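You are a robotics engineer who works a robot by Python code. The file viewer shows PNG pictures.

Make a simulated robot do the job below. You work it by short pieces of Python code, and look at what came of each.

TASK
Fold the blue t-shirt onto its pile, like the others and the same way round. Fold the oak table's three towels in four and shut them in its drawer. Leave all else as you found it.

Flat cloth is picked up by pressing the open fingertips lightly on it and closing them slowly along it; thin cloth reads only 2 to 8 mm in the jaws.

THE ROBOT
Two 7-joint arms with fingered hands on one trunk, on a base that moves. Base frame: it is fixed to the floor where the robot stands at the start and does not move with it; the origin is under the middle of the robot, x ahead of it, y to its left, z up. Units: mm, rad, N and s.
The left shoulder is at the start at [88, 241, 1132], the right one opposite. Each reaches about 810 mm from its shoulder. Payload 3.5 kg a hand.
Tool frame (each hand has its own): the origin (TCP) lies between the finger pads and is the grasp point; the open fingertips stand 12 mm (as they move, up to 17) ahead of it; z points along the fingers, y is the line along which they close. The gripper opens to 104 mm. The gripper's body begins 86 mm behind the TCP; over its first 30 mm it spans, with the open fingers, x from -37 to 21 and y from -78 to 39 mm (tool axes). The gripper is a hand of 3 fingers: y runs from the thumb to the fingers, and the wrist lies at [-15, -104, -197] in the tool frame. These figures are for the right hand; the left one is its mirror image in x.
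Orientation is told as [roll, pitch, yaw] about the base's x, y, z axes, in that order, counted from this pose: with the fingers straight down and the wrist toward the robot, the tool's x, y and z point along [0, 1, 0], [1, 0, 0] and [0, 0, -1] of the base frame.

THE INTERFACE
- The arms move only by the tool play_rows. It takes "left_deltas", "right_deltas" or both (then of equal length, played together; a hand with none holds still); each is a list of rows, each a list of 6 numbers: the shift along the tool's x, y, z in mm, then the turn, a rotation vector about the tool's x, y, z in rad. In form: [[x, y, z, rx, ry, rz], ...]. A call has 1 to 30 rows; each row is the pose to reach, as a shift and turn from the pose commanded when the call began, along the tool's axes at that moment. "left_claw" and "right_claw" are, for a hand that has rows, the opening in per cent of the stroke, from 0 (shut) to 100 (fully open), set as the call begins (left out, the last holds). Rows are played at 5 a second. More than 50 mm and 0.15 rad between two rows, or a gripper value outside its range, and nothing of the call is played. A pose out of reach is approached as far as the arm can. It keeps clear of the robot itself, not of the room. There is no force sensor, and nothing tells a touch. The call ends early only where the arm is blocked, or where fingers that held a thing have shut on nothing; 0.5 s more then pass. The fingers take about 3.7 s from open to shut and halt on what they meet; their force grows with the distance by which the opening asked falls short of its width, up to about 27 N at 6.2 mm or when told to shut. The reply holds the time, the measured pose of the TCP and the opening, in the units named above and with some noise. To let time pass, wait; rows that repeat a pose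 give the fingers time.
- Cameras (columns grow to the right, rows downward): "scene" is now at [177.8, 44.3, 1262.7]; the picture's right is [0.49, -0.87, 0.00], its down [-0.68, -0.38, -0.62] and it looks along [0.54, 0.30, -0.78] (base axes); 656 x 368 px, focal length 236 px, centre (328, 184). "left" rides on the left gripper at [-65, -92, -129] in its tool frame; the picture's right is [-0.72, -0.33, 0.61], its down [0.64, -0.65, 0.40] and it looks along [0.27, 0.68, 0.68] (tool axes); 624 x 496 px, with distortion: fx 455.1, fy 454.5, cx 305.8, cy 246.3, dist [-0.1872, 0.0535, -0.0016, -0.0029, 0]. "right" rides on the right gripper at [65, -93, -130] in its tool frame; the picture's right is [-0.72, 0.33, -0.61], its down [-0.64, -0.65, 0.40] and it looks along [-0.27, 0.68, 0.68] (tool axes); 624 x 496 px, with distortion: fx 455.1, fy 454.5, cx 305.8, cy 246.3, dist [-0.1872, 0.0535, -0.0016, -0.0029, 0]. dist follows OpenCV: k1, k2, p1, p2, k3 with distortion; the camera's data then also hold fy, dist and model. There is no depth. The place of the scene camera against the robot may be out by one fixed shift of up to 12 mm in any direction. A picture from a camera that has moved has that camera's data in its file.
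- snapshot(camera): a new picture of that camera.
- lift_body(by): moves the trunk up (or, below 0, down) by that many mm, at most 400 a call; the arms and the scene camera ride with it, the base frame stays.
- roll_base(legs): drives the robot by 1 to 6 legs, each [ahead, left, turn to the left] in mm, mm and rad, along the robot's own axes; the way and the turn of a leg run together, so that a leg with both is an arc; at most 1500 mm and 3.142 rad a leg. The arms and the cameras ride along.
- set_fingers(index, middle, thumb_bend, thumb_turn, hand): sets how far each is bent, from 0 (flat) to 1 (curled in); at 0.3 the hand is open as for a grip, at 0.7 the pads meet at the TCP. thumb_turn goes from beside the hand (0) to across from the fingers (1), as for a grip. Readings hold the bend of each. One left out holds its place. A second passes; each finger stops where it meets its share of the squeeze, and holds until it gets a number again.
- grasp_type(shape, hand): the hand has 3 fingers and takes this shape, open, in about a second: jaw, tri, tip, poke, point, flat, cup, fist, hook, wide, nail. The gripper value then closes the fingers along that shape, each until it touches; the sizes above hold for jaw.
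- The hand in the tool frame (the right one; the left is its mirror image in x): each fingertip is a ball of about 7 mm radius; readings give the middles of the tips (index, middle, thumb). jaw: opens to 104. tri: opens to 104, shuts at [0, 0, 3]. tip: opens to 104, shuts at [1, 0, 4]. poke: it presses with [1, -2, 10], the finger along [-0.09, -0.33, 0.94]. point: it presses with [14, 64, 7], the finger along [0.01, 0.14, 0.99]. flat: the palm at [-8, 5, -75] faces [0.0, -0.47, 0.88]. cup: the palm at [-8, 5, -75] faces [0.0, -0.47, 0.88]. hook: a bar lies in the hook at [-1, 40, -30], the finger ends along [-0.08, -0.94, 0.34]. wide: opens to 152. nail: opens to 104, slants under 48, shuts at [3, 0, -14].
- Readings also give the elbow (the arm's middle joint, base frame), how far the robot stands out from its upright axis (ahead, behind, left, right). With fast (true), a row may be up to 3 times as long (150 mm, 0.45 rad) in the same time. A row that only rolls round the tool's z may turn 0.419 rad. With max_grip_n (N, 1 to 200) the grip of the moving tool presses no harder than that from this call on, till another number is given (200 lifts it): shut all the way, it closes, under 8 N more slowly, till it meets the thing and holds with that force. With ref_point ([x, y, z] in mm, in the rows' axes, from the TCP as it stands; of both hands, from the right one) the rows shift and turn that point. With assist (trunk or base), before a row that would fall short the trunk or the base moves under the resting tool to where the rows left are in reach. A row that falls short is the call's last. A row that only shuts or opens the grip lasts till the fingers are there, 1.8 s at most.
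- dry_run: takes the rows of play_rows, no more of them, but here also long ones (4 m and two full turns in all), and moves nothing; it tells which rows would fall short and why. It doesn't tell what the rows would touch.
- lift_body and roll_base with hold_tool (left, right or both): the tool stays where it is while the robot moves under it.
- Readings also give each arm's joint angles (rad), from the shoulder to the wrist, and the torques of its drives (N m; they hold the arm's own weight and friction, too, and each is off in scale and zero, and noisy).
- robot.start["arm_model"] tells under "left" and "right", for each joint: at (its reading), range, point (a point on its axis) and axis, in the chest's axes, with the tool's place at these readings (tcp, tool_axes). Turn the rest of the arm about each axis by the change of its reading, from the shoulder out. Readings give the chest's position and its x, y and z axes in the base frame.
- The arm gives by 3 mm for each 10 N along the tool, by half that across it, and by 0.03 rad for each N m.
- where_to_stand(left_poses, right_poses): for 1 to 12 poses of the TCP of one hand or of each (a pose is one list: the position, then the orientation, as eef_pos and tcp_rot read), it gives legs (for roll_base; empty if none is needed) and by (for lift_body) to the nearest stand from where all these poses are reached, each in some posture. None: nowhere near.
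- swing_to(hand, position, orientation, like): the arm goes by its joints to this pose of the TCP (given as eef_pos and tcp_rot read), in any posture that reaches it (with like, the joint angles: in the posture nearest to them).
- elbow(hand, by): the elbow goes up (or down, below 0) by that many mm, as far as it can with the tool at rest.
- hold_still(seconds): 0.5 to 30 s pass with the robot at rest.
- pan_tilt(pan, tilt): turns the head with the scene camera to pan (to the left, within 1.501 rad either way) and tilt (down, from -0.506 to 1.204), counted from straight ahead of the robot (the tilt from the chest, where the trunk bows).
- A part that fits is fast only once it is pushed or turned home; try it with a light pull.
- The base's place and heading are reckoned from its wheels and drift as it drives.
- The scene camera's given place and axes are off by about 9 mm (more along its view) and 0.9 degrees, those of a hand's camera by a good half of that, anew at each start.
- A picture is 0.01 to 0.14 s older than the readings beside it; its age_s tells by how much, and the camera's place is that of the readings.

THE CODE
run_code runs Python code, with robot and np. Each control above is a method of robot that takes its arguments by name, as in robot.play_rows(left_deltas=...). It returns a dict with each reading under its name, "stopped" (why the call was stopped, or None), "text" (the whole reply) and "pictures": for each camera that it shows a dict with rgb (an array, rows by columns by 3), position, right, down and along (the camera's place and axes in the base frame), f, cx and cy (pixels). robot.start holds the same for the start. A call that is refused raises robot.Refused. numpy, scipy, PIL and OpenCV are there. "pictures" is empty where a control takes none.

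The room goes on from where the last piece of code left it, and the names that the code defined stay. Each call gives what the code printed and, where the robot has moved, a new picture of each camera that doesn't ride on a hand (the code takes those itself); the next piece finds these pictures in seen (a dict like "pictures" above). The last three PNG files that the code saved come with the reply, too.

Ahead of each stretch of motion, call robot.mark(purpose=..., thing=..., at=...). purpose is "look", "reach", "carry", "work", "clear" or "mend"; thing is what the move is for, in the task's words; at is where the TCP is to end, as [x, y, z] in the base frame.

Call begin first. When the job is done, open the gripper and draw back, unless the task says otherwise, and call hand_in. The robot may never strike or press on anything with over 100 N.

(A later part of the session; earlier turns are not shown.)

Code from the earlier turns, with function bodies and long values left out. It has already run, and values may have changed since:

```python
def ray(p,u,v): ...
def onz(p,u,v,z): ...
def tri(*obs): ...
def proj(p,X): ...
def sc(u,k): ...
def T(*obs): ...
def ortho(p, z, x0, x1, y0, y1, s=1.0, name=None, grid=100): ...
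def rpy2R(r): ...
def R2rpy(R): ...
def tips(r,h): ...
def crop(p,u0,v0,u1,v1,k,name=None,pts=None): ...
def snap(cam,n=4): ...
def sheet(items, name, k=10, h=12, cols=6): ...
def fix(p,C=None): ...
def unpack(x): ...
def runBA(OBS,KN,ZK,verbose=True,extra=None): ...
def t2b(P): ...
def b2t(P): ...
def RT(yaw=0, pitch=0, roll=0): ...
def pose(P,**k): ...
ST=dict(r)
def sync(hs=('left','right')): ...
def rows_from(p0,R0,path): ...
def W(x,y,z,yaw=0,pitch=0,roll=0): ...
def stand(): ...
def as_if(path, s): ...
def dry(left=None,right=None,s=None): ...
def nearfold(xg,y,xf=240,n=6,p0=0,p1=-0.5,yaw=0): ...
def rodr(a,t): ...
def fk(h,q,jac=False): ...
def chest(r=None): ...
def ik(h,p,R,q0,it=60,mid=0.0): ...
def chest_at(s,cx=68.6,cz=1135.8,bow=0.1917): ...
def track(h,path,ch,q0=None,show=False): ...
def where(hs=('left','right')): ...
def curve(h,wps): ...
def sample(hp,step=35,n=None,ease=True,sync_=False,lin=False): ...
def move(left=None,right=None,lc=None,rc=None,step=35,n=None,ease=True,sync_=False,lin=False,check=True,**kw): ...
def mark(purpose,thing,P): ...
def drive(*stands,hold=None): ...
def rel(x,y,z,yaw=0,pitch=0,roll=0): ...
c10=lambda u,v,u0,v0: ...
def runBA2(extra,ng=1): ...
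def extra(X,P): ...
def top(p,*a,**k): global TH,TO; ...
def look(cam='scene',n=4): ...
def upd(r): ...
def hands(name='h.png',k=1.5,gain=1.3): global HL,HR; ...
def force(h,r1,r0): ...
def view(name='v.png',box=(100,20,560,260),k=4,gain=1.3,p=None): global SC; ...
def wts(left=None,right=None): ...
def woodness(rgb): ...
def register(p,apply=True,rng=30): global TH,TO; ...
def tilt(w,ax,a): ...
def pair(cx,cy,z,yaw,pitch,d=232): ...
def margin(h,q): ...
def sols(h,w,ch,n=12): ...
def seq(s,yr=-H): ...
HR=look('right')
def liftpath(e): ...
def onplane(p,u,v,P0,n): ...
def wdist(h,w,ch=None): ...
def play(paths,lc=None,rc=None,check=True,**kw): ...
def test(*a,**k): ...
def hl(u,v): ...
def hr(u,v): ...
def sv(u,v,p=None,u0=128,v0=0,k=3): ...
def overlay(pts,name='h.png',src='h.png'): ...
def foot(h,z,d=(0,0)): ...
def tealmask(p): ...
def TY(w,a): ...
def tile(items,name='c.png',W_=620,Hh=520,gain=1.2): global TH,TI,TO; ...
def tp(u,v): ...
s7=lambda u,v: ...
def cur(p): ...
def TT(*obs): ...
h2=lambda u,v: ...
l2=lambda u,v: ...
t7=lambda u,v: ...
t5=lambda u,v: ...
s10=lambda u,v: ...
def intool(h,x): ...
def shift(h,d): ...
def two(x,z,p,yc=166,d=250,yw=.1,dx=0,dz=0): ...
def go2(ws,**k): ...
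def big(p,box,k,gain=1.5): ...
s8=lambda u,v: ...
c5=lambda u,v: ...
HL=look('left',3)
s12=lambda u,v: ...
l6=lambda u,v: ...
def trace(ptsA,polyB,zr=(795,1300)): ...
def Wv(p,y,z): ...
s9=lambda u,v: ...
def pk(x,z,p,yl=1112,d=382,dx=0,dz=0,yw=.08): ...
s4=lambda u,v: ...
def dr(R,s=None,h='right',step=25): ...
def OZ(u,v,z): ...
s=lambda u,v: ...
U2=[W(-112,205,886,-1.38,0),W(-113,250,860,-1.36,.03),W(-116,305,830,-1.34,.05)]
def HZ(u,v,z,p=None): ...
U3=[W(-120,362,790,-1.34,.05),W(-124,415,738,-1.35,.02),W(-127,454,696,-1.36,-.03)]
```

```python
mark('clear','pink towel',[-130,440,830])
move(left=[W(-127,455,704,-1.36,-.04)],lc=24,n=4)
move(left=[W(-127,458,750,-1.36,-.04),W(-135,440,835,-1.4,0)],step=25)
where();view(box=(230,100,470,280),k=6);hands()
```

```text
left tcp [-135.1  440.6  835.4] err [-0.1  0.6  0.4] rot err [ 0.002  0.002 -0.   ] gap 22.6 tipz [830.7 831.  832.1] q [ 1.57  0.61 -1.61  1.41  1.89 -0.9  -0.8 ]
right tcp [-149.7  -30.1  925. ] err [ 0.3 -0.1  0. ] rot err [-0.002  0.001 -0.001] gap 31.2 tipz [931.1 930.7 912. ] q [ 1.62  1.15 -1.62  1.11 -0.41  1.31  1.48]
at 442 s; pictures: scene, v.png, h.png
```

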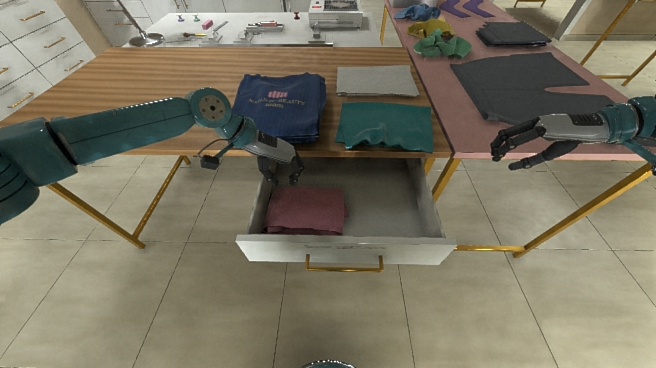

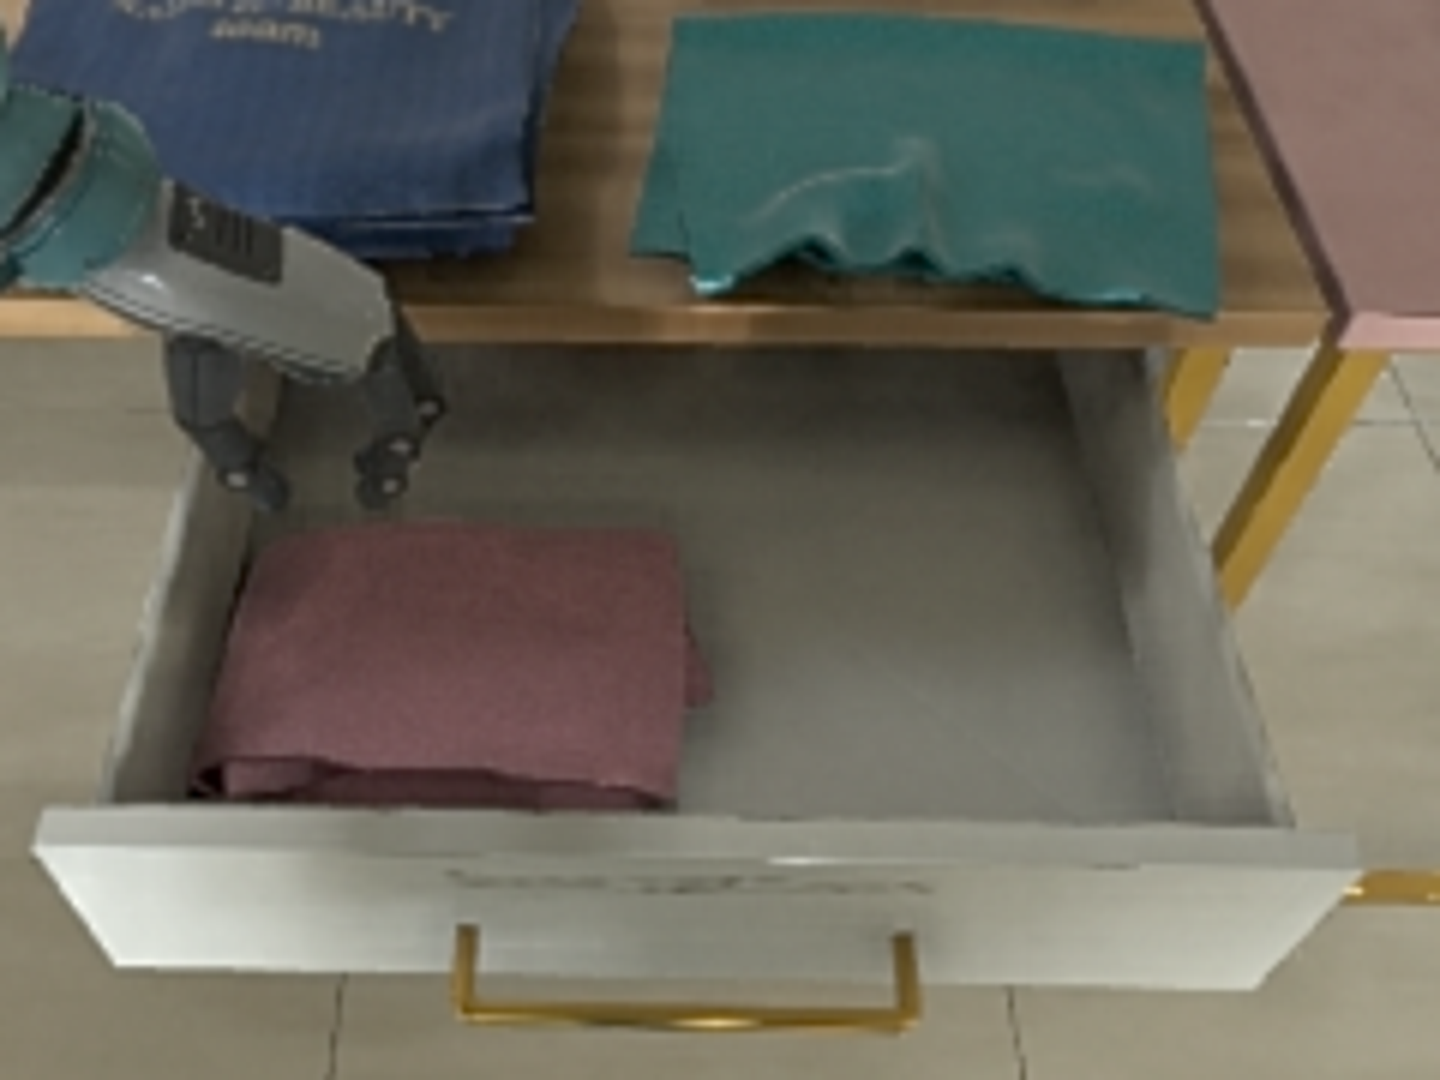

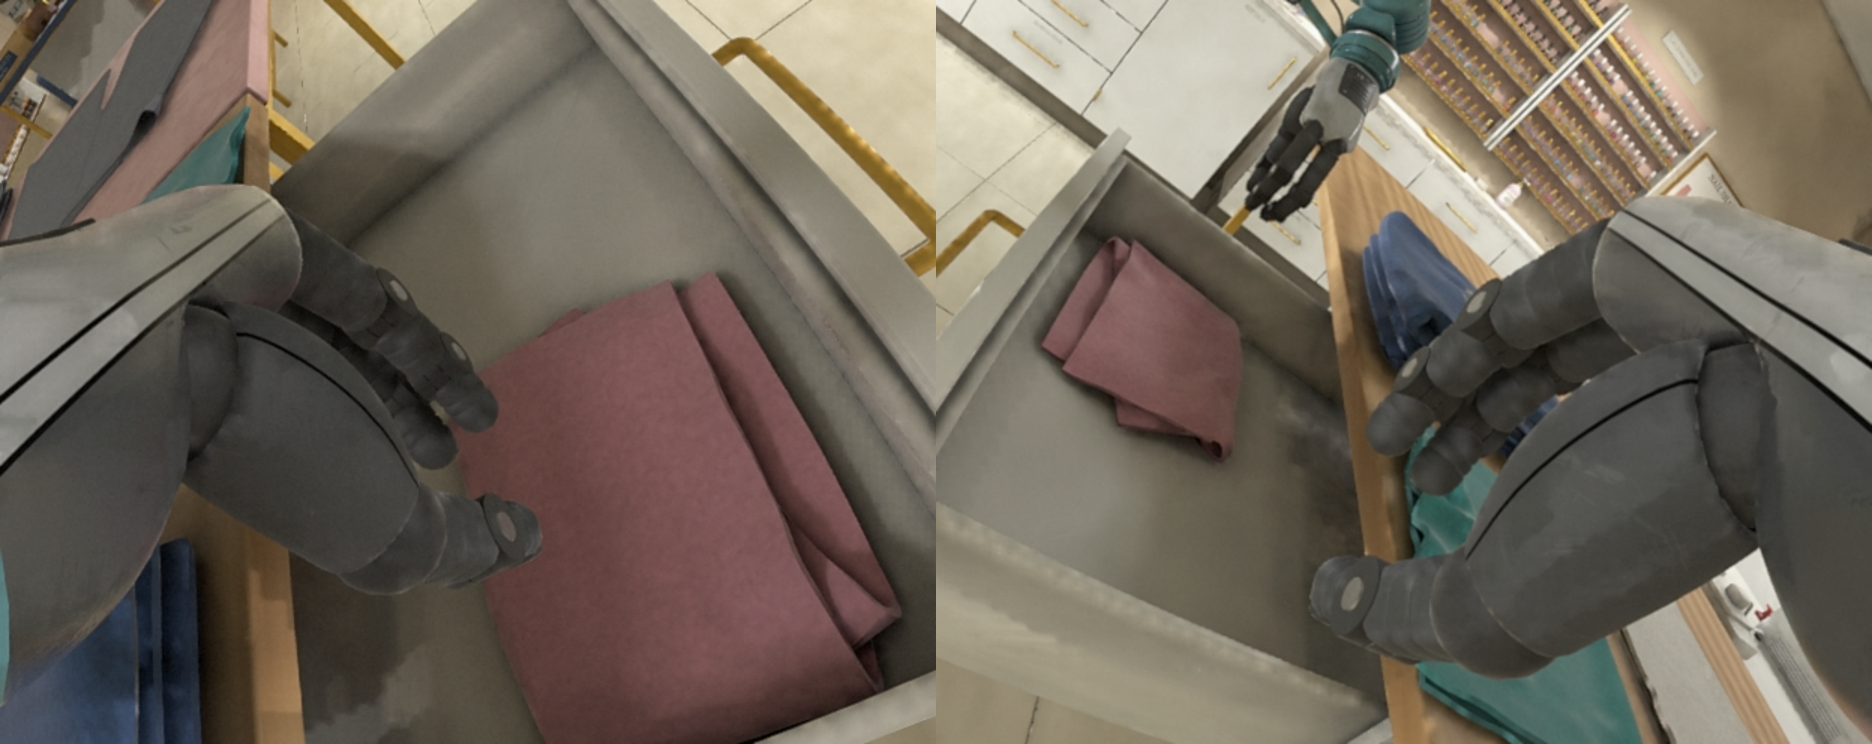

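```python
s=lambda u,v:sv(u,v,None,230,100,6)
print('D',TT(s(678,795),hl(672,283),hr(1063,370)))
print('B',TT(hl(715,272),hr(1043,347)))
print('poke',TT(s(712,700),hl(577,308),hr(1117,424)))
print('far end',TT(s(672,532),hr(1228,460)))
print('inner loop',TT(hl(900,612),hr(1112,238)))
print('outer loop',TT(hl(880,690),hr(1135,241)))
print('far fold',HZ(1240,325,682))
# average several frames for a sharper look
ims=[robot.snapshot(camera='right')['pictures']['right']['rgb'].astype(float) for _ in range(5)]
q=dict(HR);q['rgb']=np.mean(ims,0).astype(np.uint8)
big(q,(55,145,225,325),7,gain=2).save('b.png')
top(HL,680,-250,30,230,540,4,'c.png',gain=1.8)
```

```text
D (array([-187.2,  294.1,  672.7]), [1.9, 3.3, 2.3])
B (array([-209.2,  306.3,  673.3]), [3.3, 3.3])
poke (array([-133.9,  273.8,  672.2]), [1.3, 1.9, 2.1])
far end (array([-36.7, 293.9, 681.2]), [0.6, 0.6])
inner loop (array([-205. ,  495.5,  691.3]), [2.9, 2.9])
outer loop (array([-185.3,  517.1,  693. ]), [4.2, 4.2])
far fold [-37. 522. 682.]
at 442 s; pictures: b.png, c.png
```

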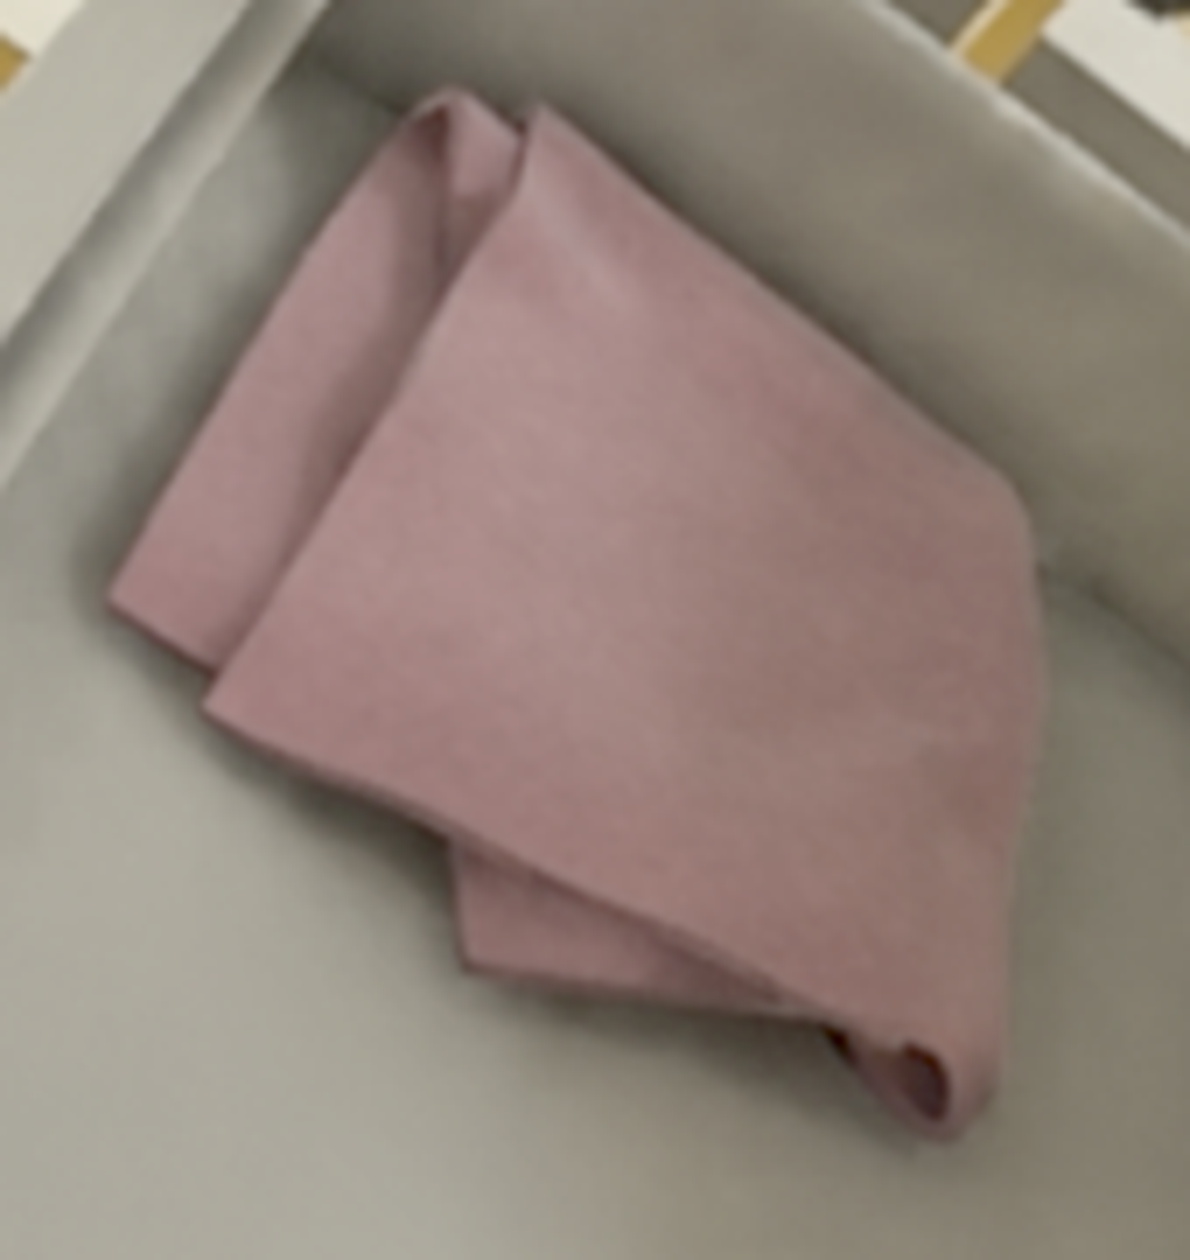

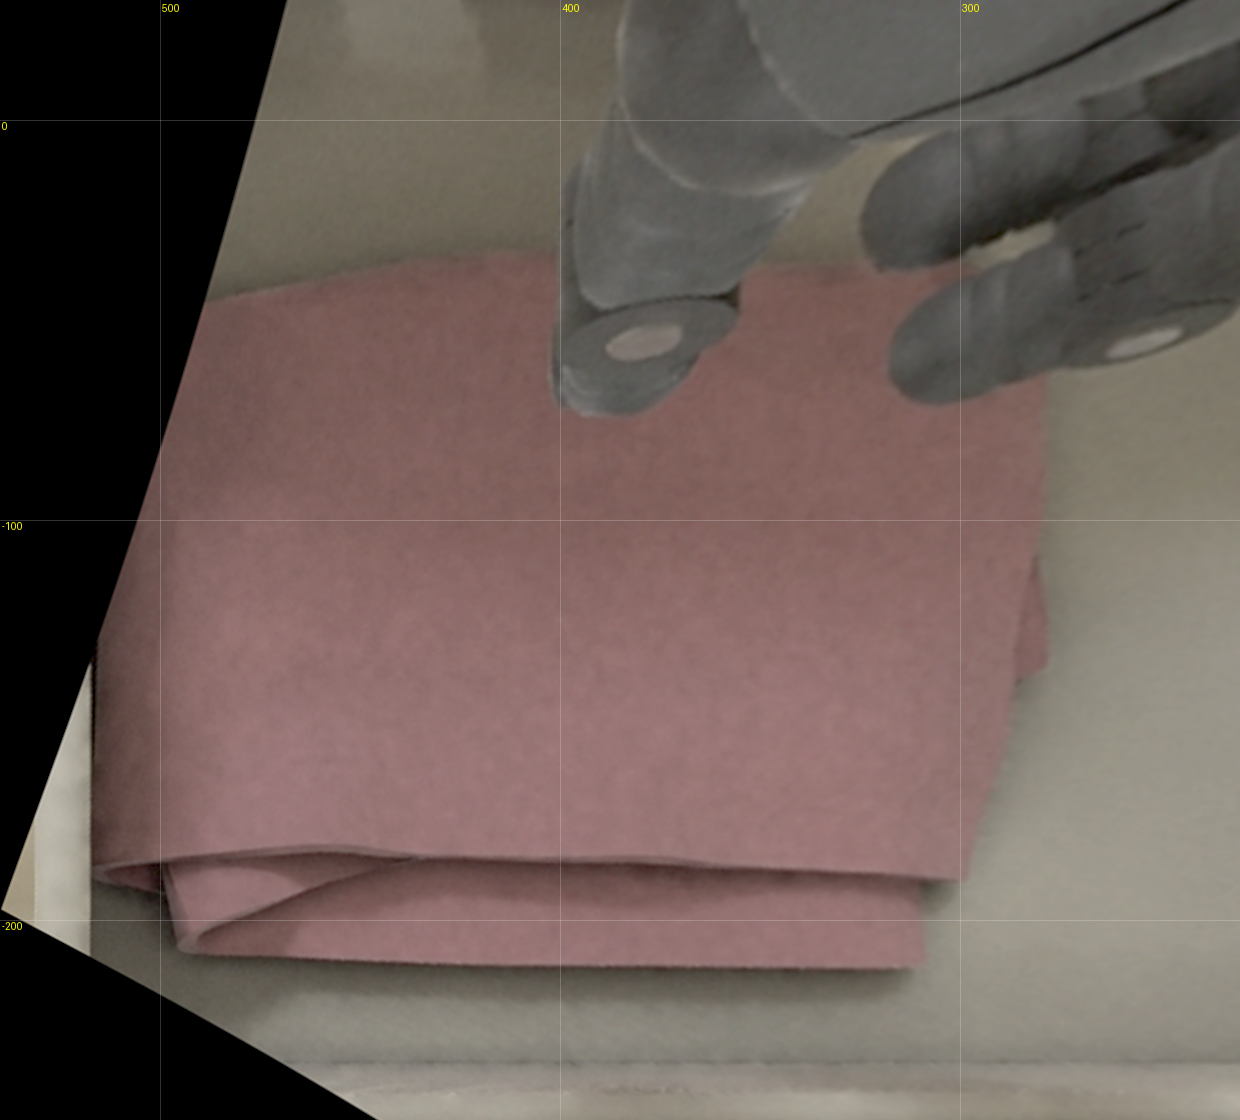

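```python
def PK(x,y,z,yaw,pitch,roll=0):
    # pose that puts the poke finger's tip-ball centre at (x,y,z)
    p,R=W(x,y,z,yaw,pitch,roll);return (p-R@BALL,R)
BALL=np.array([1,-2,10.])-7*np.array([-.09,-.33,.94])
Lp=[W(-95,440,760,-1.15,.03),W(-85,440,712,-1.05,.0),W(-85,440,691,-1.05,0)]
Rp=[PK(-138,150,880,1.35,.3),PK(-130,255,770,1.35,.2),PK(-130,276,705,1.35,.18),PK(-130,278,677,1.35,.18),PK(-177,284,677,1.35,.18)]
print(dry(Lp[-1:],Rp[-1:])[:300]);print(dr(Lp,h='left'),dr(Rp))
for w in (Rp[-1],):
    print('cam',b2t(w[0]+w[1]@np.array([65,-93,-130.])).round(),'wrist',b2t(w[0]+w[1]@np.array([-15,-104,-197.])).round())
```

```text
every row is in reach
left fingertips at the last pose, as now bent (base frame): [[441.0, 388.0, 687.0], [452.0, 401.0, 687.0], [416.0, 419.0, 688.0]]
right fingertips at the last pose, as now bent (base frame): [[380.0, 250.0, 680.0], [397.0, 251.0, 680.0], [390.0, 206.0, 673.0]]
every row is in reach every row is in reach
cam [-264.  185.  792.] wrist [-191.  145.  856.]
at 442 s; pictures: scene
```

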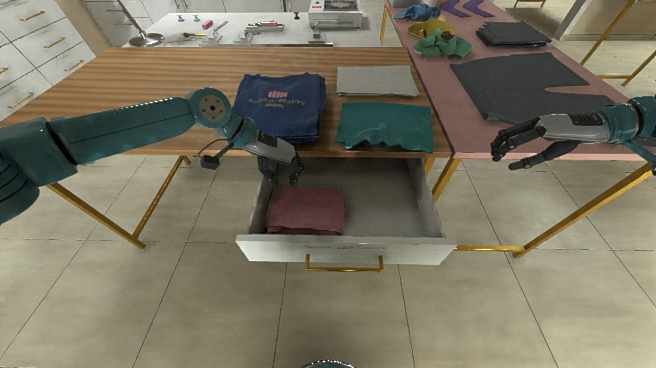

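```python
for ro in (-.12,.12):
    w=PK(-177,284,677,1.45,.02,ro);print(ro,b2t(w[0]+w[1]@np.array([65,-93,-130.])).round())
RO=max((-.12,.12),key=lambda ro:b2t(PK(-177,284,677,1.45,.02,ro)[0]+PK(-177,284,677,1.45,.02,ro)[1]@np.array([65,-93,-130.]))[2])
Rp=[PK(-138,150,880,1.4,.25,RO/2),PK(-130,250,775,1.45,.08,RO),PK(-130,274,702,1.45,.02,RO)]
t=dr(Rp+[PK(-130,278,677,1.45,.02,RO),PK(-177,284,677,1.45,.02,RO)]);print(t)
if 'every row' in t:
    mark('mend','pink towel',[-130,276,702])
    upd(robot.grasp_type(shape='poke',hand='right'))
    move(left=Lp[:2],right=Rp,lc=72,step=32)
    where();print(b2t(np.array(tips(ST,'right'))).round(1),b2t(np.array(tips(ST,'left'))).round(1));view(box=(230,130,410,265),k=8);hands();BP=dict(ST)
```

```text
-0.12 [-267.  198.  800.]
0.12 [-235.  194.  815.]
every row is in reach
left tcp [-84.8 440.  712.5] err [0.2 0.  0.5] rot err [-0.002 -0.     0.004] gap 77.2 tipz [708.6 708.6 709.4] q [ 1.38  0.42 -1.68  1.03  1.83 -0.61 -0.69]
right tcp [-129.1  272.7  704.4] err [-1.1 -0.7 -0.8] rot err [ 0.001  0.006 -0.002] gap 0.0 tipz [701.7 749.9 746.2] q [ 1.44  0.26 -1.88  0.82 -0.76  0.83  1.88]
[[-131.3  273.   701.7]
 [-114.9  266.1  749.9]
 [-130.6  268.2  746.2]] [[ -69.2  398.9  708.6]
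 [ -53.7  407.6  708.6]
 [-107.1  480.   709.4]]
at 447 s; pictures: scene, v.png, h.png
```

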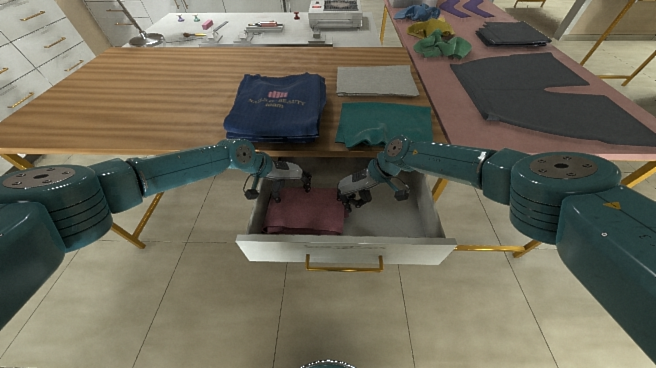

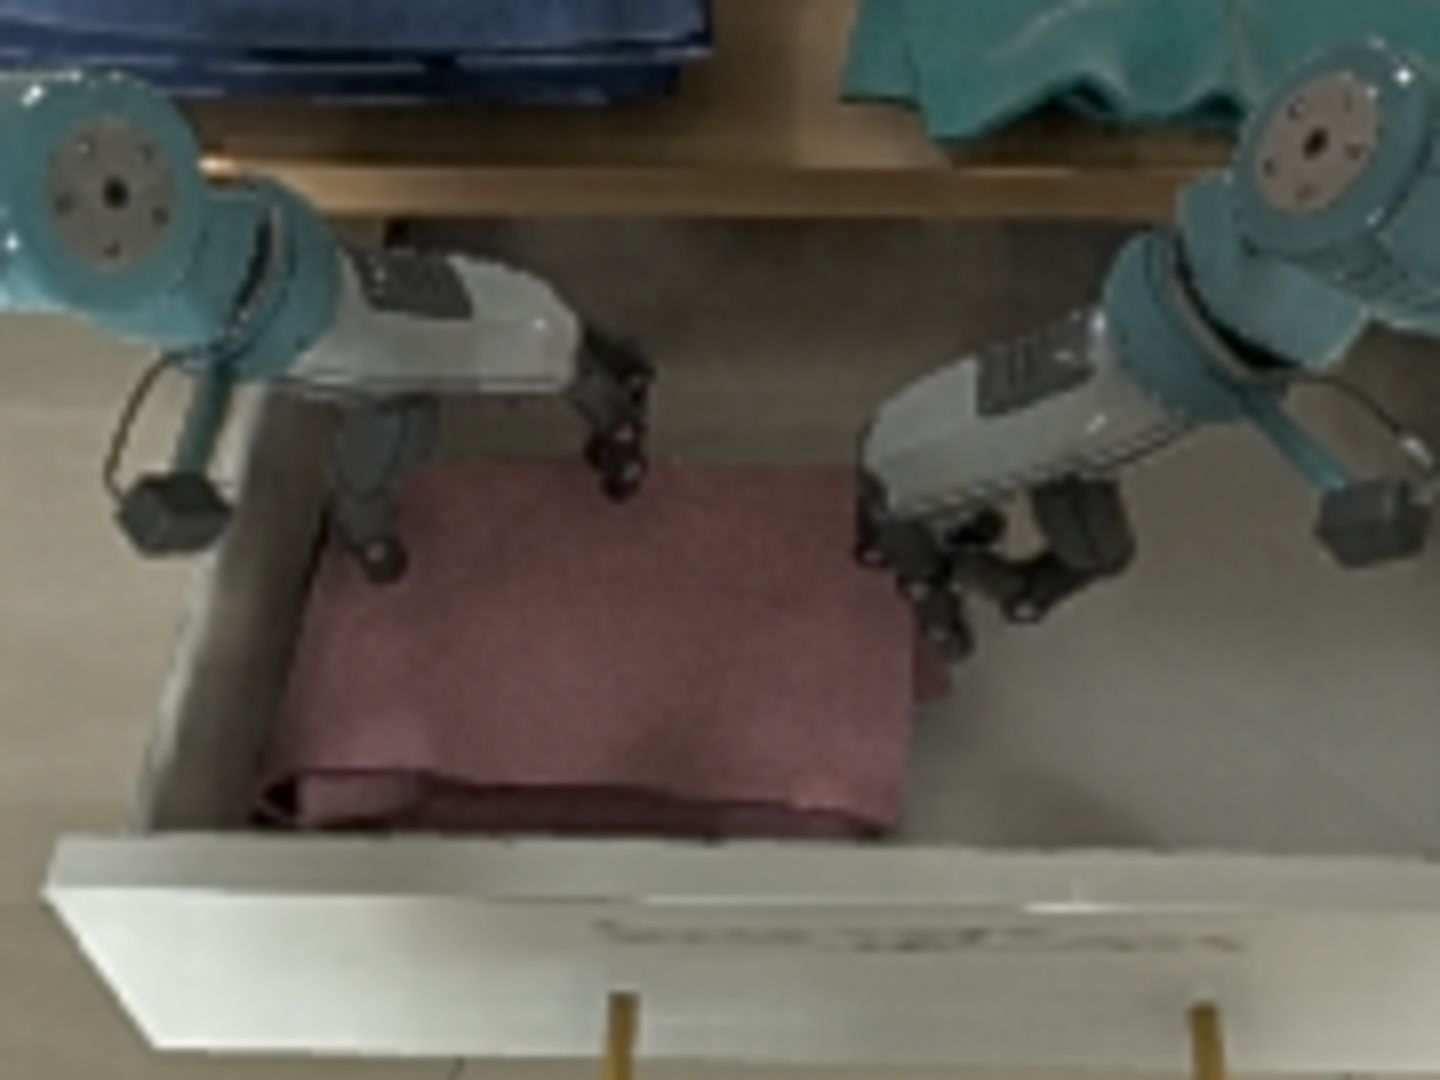

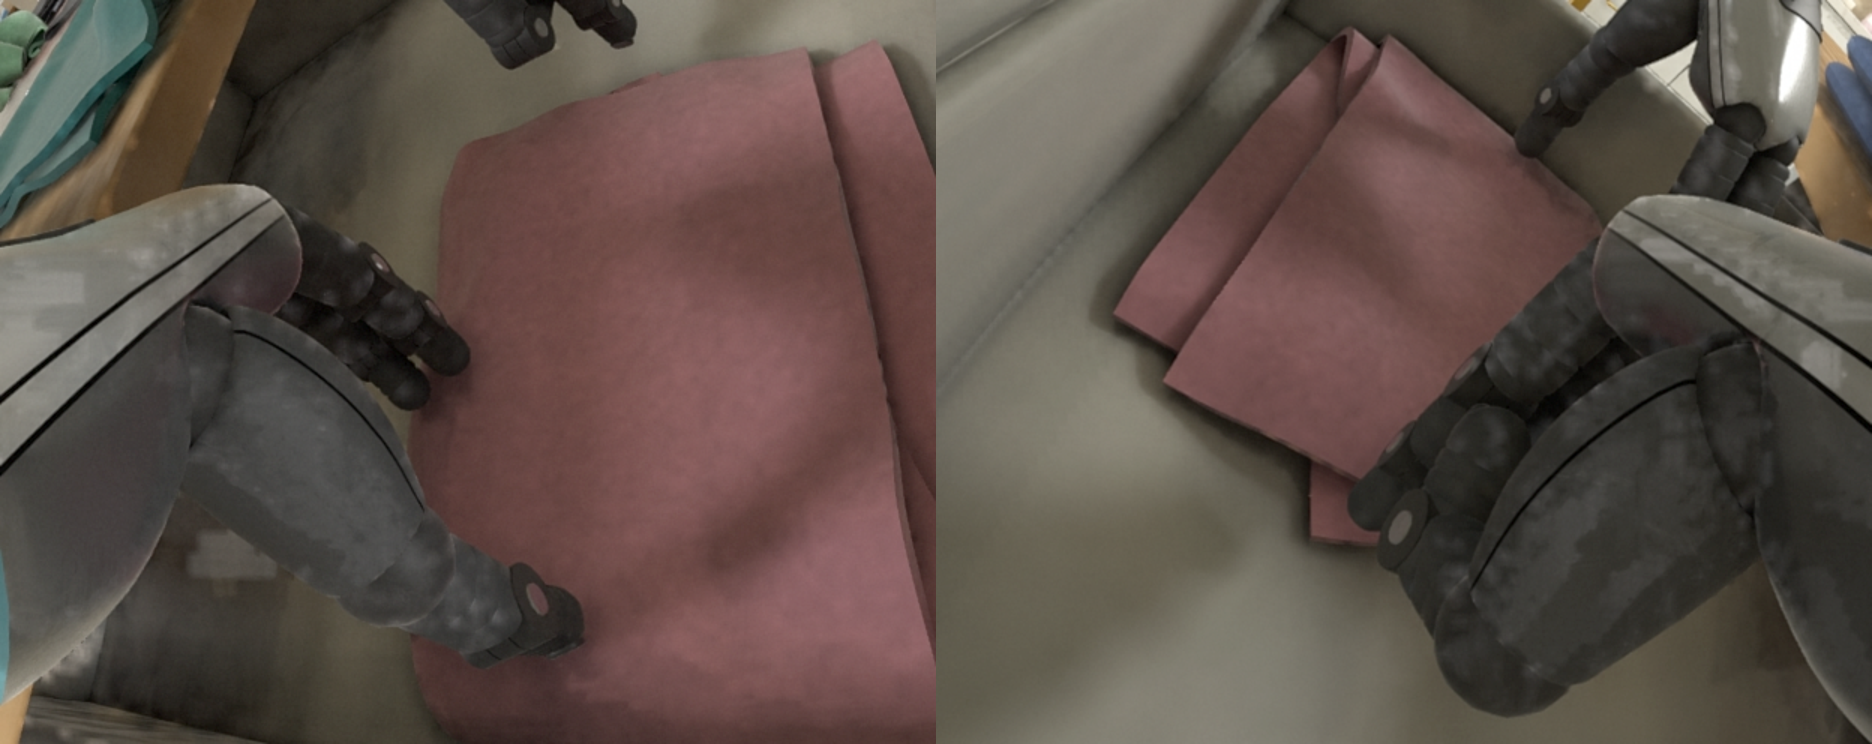

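```python
print('C',TT(hl(657,73),hr(1312,540)))
print('D',TT(hl(806,48),hr(1164,381)))
print('B',TT(hl(877,41),hr(1114,315)))
print('back corner',HZ(256,98,668))
for z in (672,678,682): print(z,HZ(1312,540,z),HZ(1310,492,z),HZ(1375,545,z),'Dedge',HZ(1312,456,z),HZ(1352,478,z),HZ(1240,418,z))
print(trace([hl(660,77),hl(700,66),hl(610,93)],[hr(1164,381),hr(1240,418),hr(1312,456),hr(1352,478),hr(1420,520)],zr=(660,720)))
```

```text
C (array([-132.9,  272.2,  672.5]), [1.6, 1.6])
D (array([-188.1,  294.5,  672.7]), [1.8, 1.8])
B (array([-209.7,  305.3,  672.9]), [2.2, 2.2])
back corner [206.  54. 668.]
672 [-131.  273.  672.] [-136.  286.  672.] [-113.  280.  672.] Dedge [-139.  297.  672.] [-125.  297.  672.] [-163.  297.  672.]
678 [-133.  270.  678.] [-138.  282.  678.] [-115.  277.  678.] Dedge [-141.  293.  678.] [-128.  293.  678.] [-164.  292.  678.]
682 [-134.  267.  682.] [-139.  280.  682.] [-117.  275.  682.] Dedge [-142.  290.  682.] [-129.  290.  682.] [-164.  290.  682.]
(array([-139.,  290.,  683.]), 0.2)
(array([-154.,  291.,  681.]), 0.2)
(array([-119.,  288.,  685.]), 0.2)
None
at 447 s; pictures: none, as the robot has not moved
```

```python
move(left=[W(-85,440,692,-1.05,0)],right=[PK(-127,280,677,1.45,.02,RO)],step=10)
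where();print(b2t(np.array(tips(ST,'right'))).round(1)[0],b2t(np.array(tips(ST,'left'))).round(1))
print(force('left',ST,BP).round(1),force('right',ST,BP).round(1));hands()
```

```text
left tcp [-84.6 440.  693.6] err [ 0.4 -0.   1.6] rot err [-0.002  0.002  0.002] gap 59.3 tipz [689.  690.1 689.9] q [ 1.33  0.39 -1.65  0.96  1.84 -0.6  -0.76]
right tcp [-126.8  279.7  681.2] err [-1.8  0.3  1. ] rot err [-0.001  0.004 -0.   ] gap 0.0 tipz [678.4 726.7 723. ] q [ 1.37  0.17 -1.85  0.64 -0.74  0.87  1.79]
[-128.9  280.   678.4] [[ -71.5  405.   689. ]
 [ -56.6  413.9  690.1]
 [-101.7  470.1  689.9]]
[ 1.1 -1.6 -3.4] [-1.2 -1.3 -1.6]
at 449 s; pictures: scene, h.png
```

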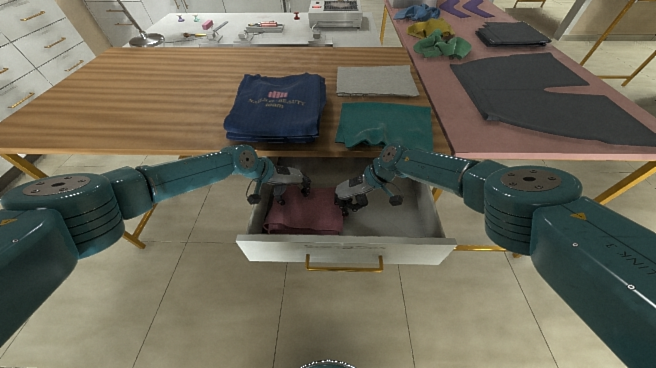

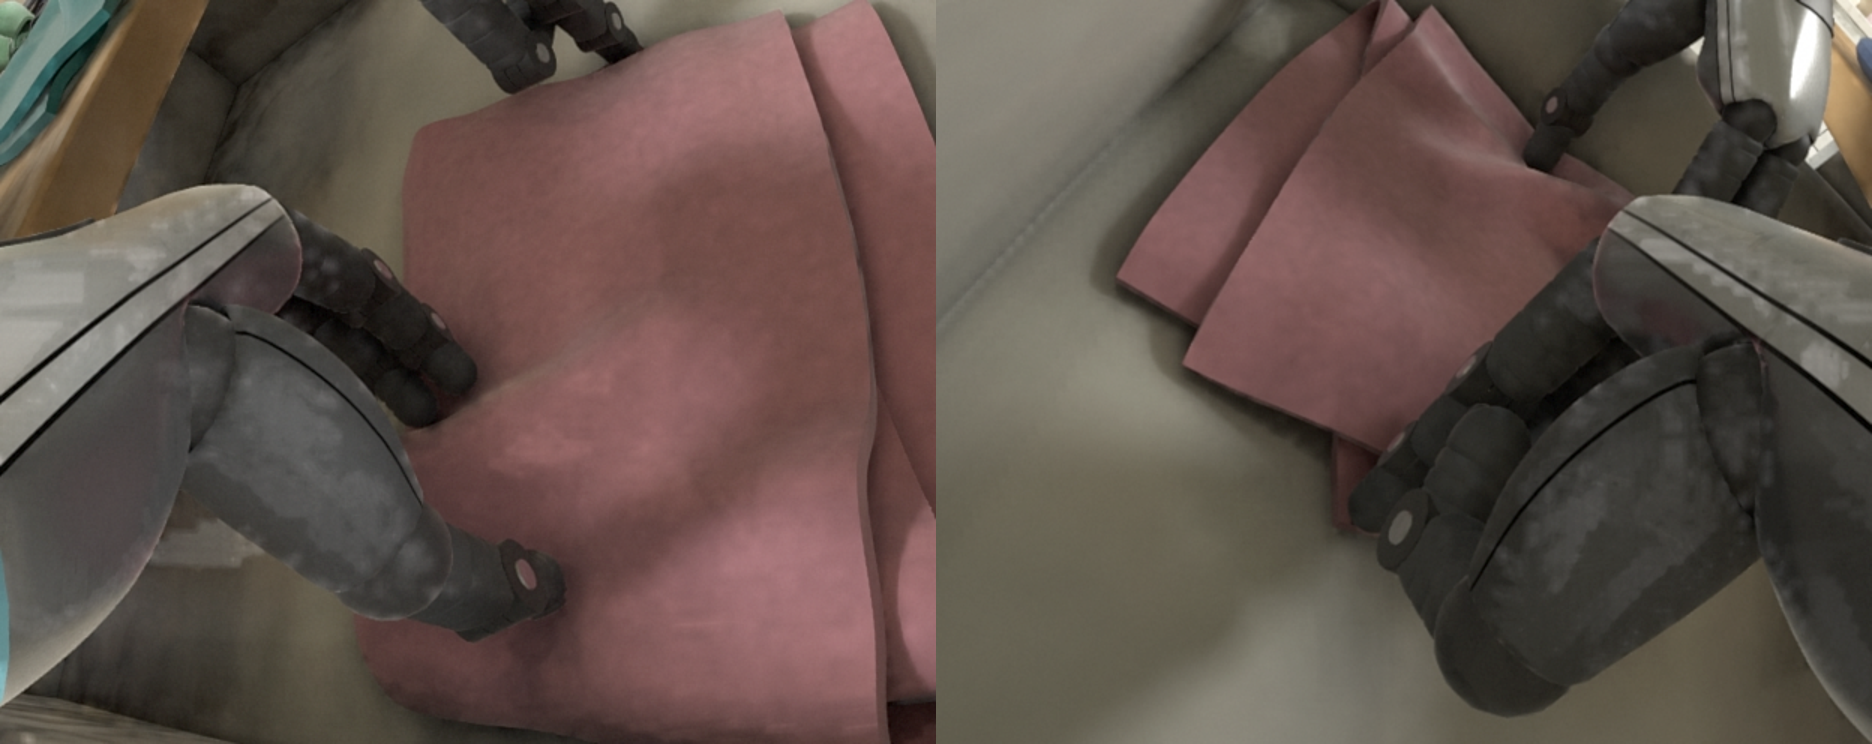

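```python
mark('mend','pink towel',[-178,284,680])
move(right=[PK(-135,280,676,1.45,.02,RO),PK(-180,284,676,1.45,.02,RO)],step=8)
where();print(b2t(np.array(tips(ST,'right'))).round(1)[0]);print(force('right',ST,BP).round(1));hands()
```

```text
left tcp [-84.9 439.3 693.5] err [ 0.1 -0.7  1.5] rot err [-0.002 -0.     0.004] gap 57.3 tipz [689.7 689.8 690.3] q [ 1.33  0.39 -1.65  0.96  1.84 -0.6  -0.76]
right tcp [-179.   282.7  678.8] err [-0.9 -0.7 -0.4] rot err [ 0.001  0.004 -0.   ] gap 0.0 tipz [678.6 724.3 720.6] q [ 1.43  0.34 -1.97  1.1  -0.83  0.62  2.  ]
[-183.1  277.2  678.6]
[-0.6 -0.5 -2.4]
at 452 s; pictures: scene, h.png
```

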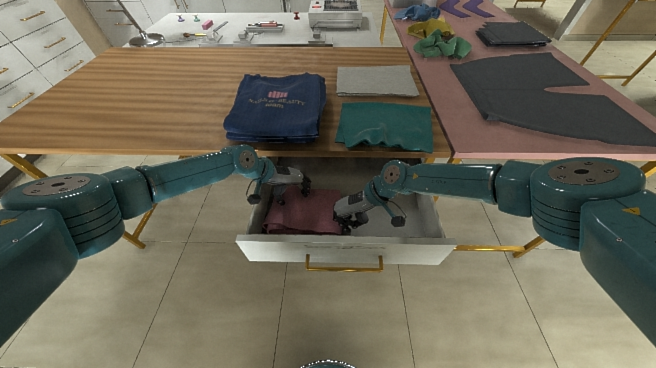

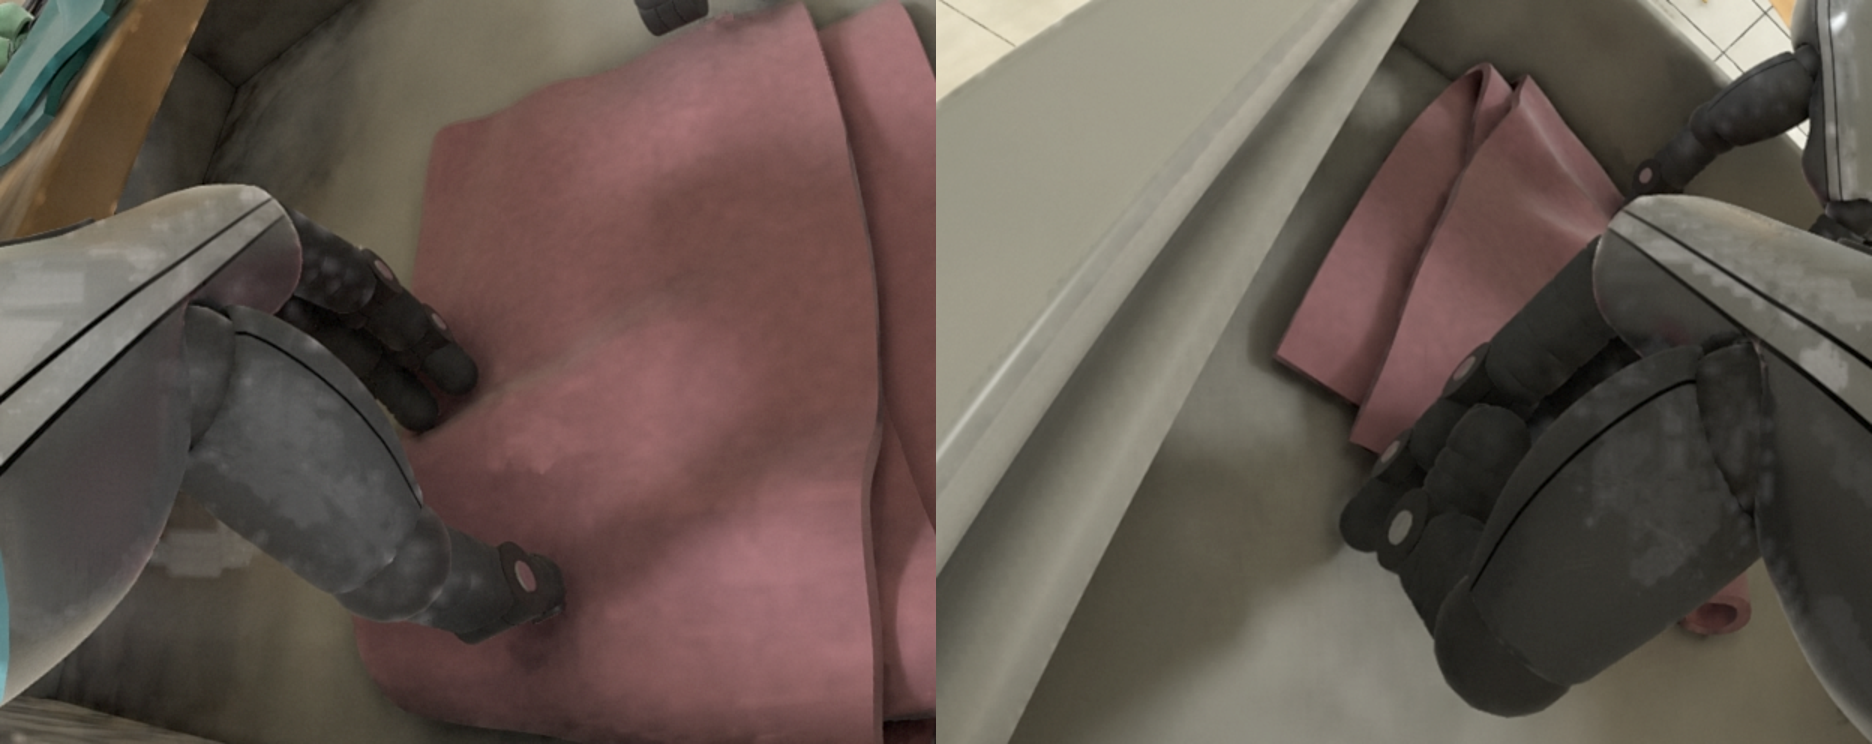

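```python
view(box=(300,175,380,245),k=12,gain=2.2)
big(HL,(330,0,624,120),5,gain=2).save('b.png')
big(HR,(230,230,560,496),4,gain=2.2).save('c.png')
print(HZ(1350,440,674),HZ(1274,357,673),HZ(1715,620,680))
```

```text
[-189.  298.  674.] [-215.  309.  673.] [-52. 300. 680.]
at 452 s; pictures: v.png, b.png, c.png
```

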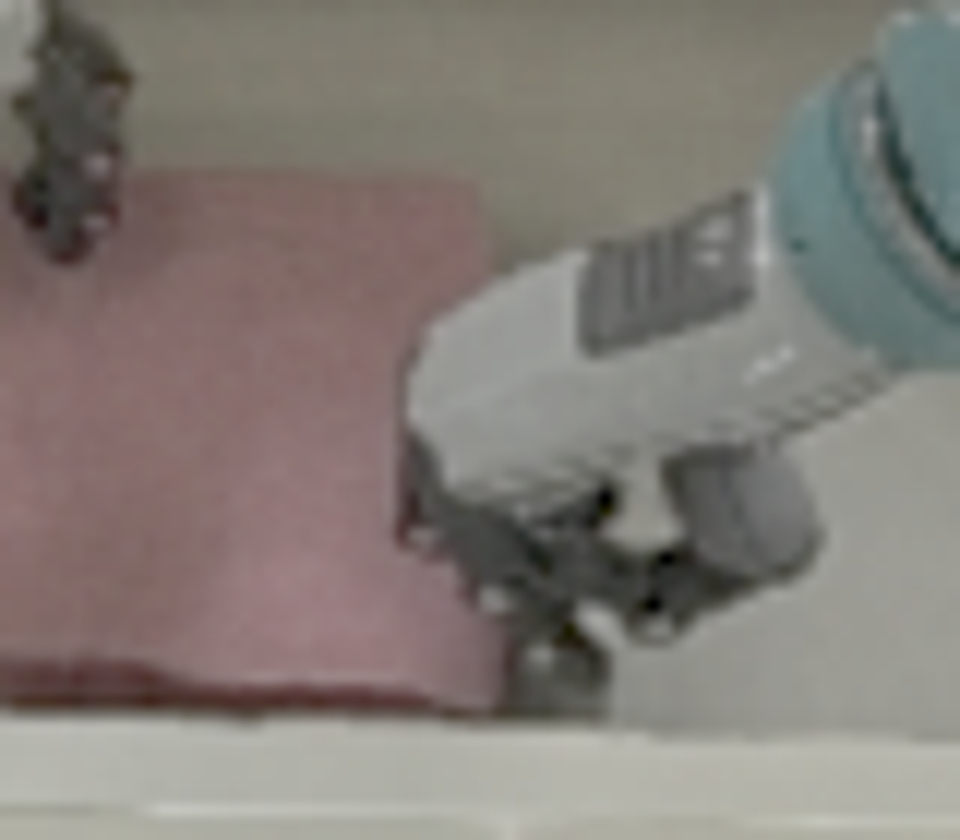

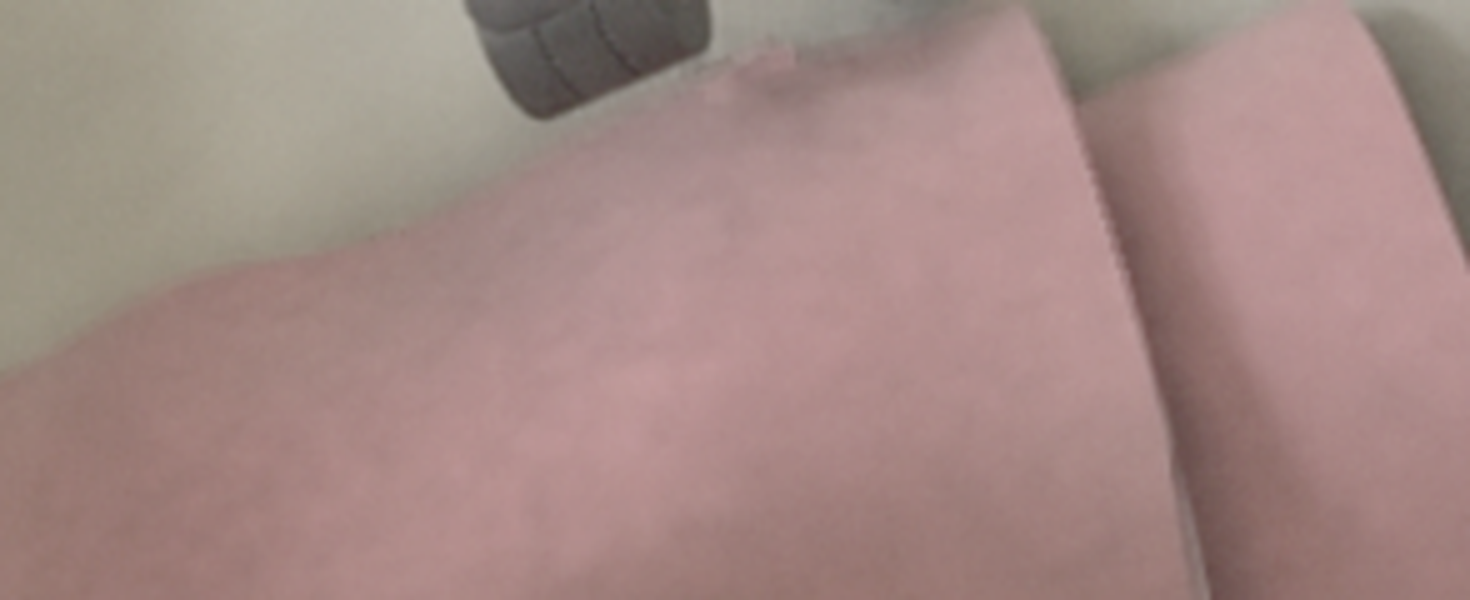

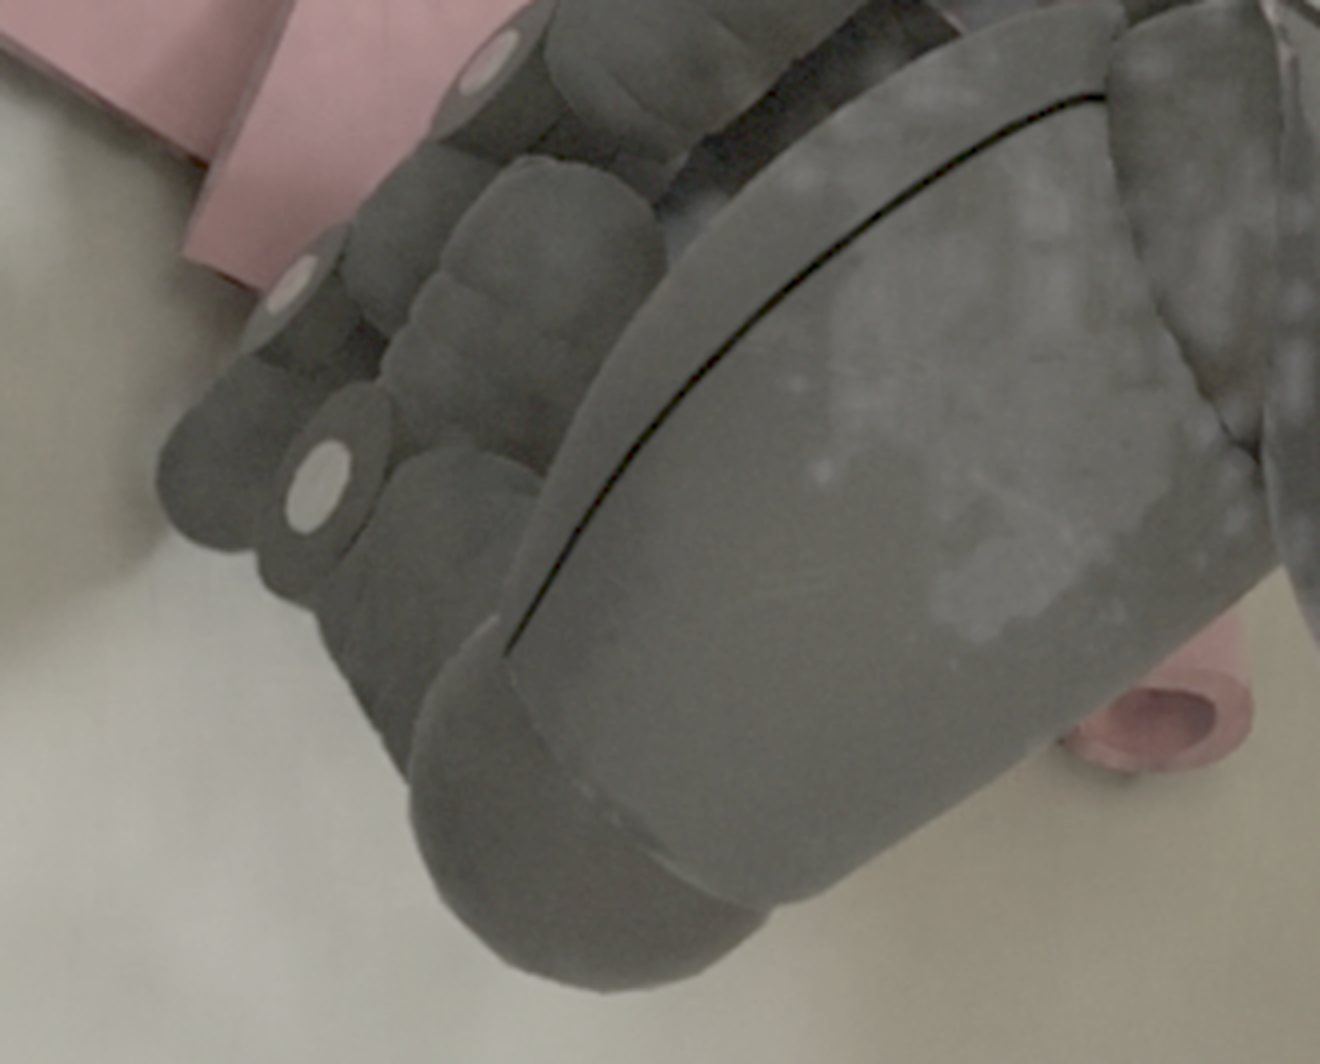

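```python
move(right=[PK(-174,278,695,1.45,.02,RO),PK(-140,270,712,1.45,.02,RO)],step=16)
where();hands();view(box=(300,175,380,245),k=12,gain=2.2)
```

```text
left tcp [-84.8 439.4 693.6] err [ 0.2 -0.6  1.6] rot err [-0.     0.002  0.004] gap 57.3 tipz [689.7 689.8 690.7] q [ 1.33  0.39 -1.65  0.96  1.84 -0.6  -0.76]
right tcp [-138.9  268.8  715. ] err [-0.9 -0.6 -0.2] rot err [ 0.001  0.004 -0.002] gap 0.0 tipz [712.4 760.5 756.8] q [ 1.48  0.32 -1.91  0.96 -0.78  0.78  1.94]
at 453 s; pictures: scene, h.png, v.png
```

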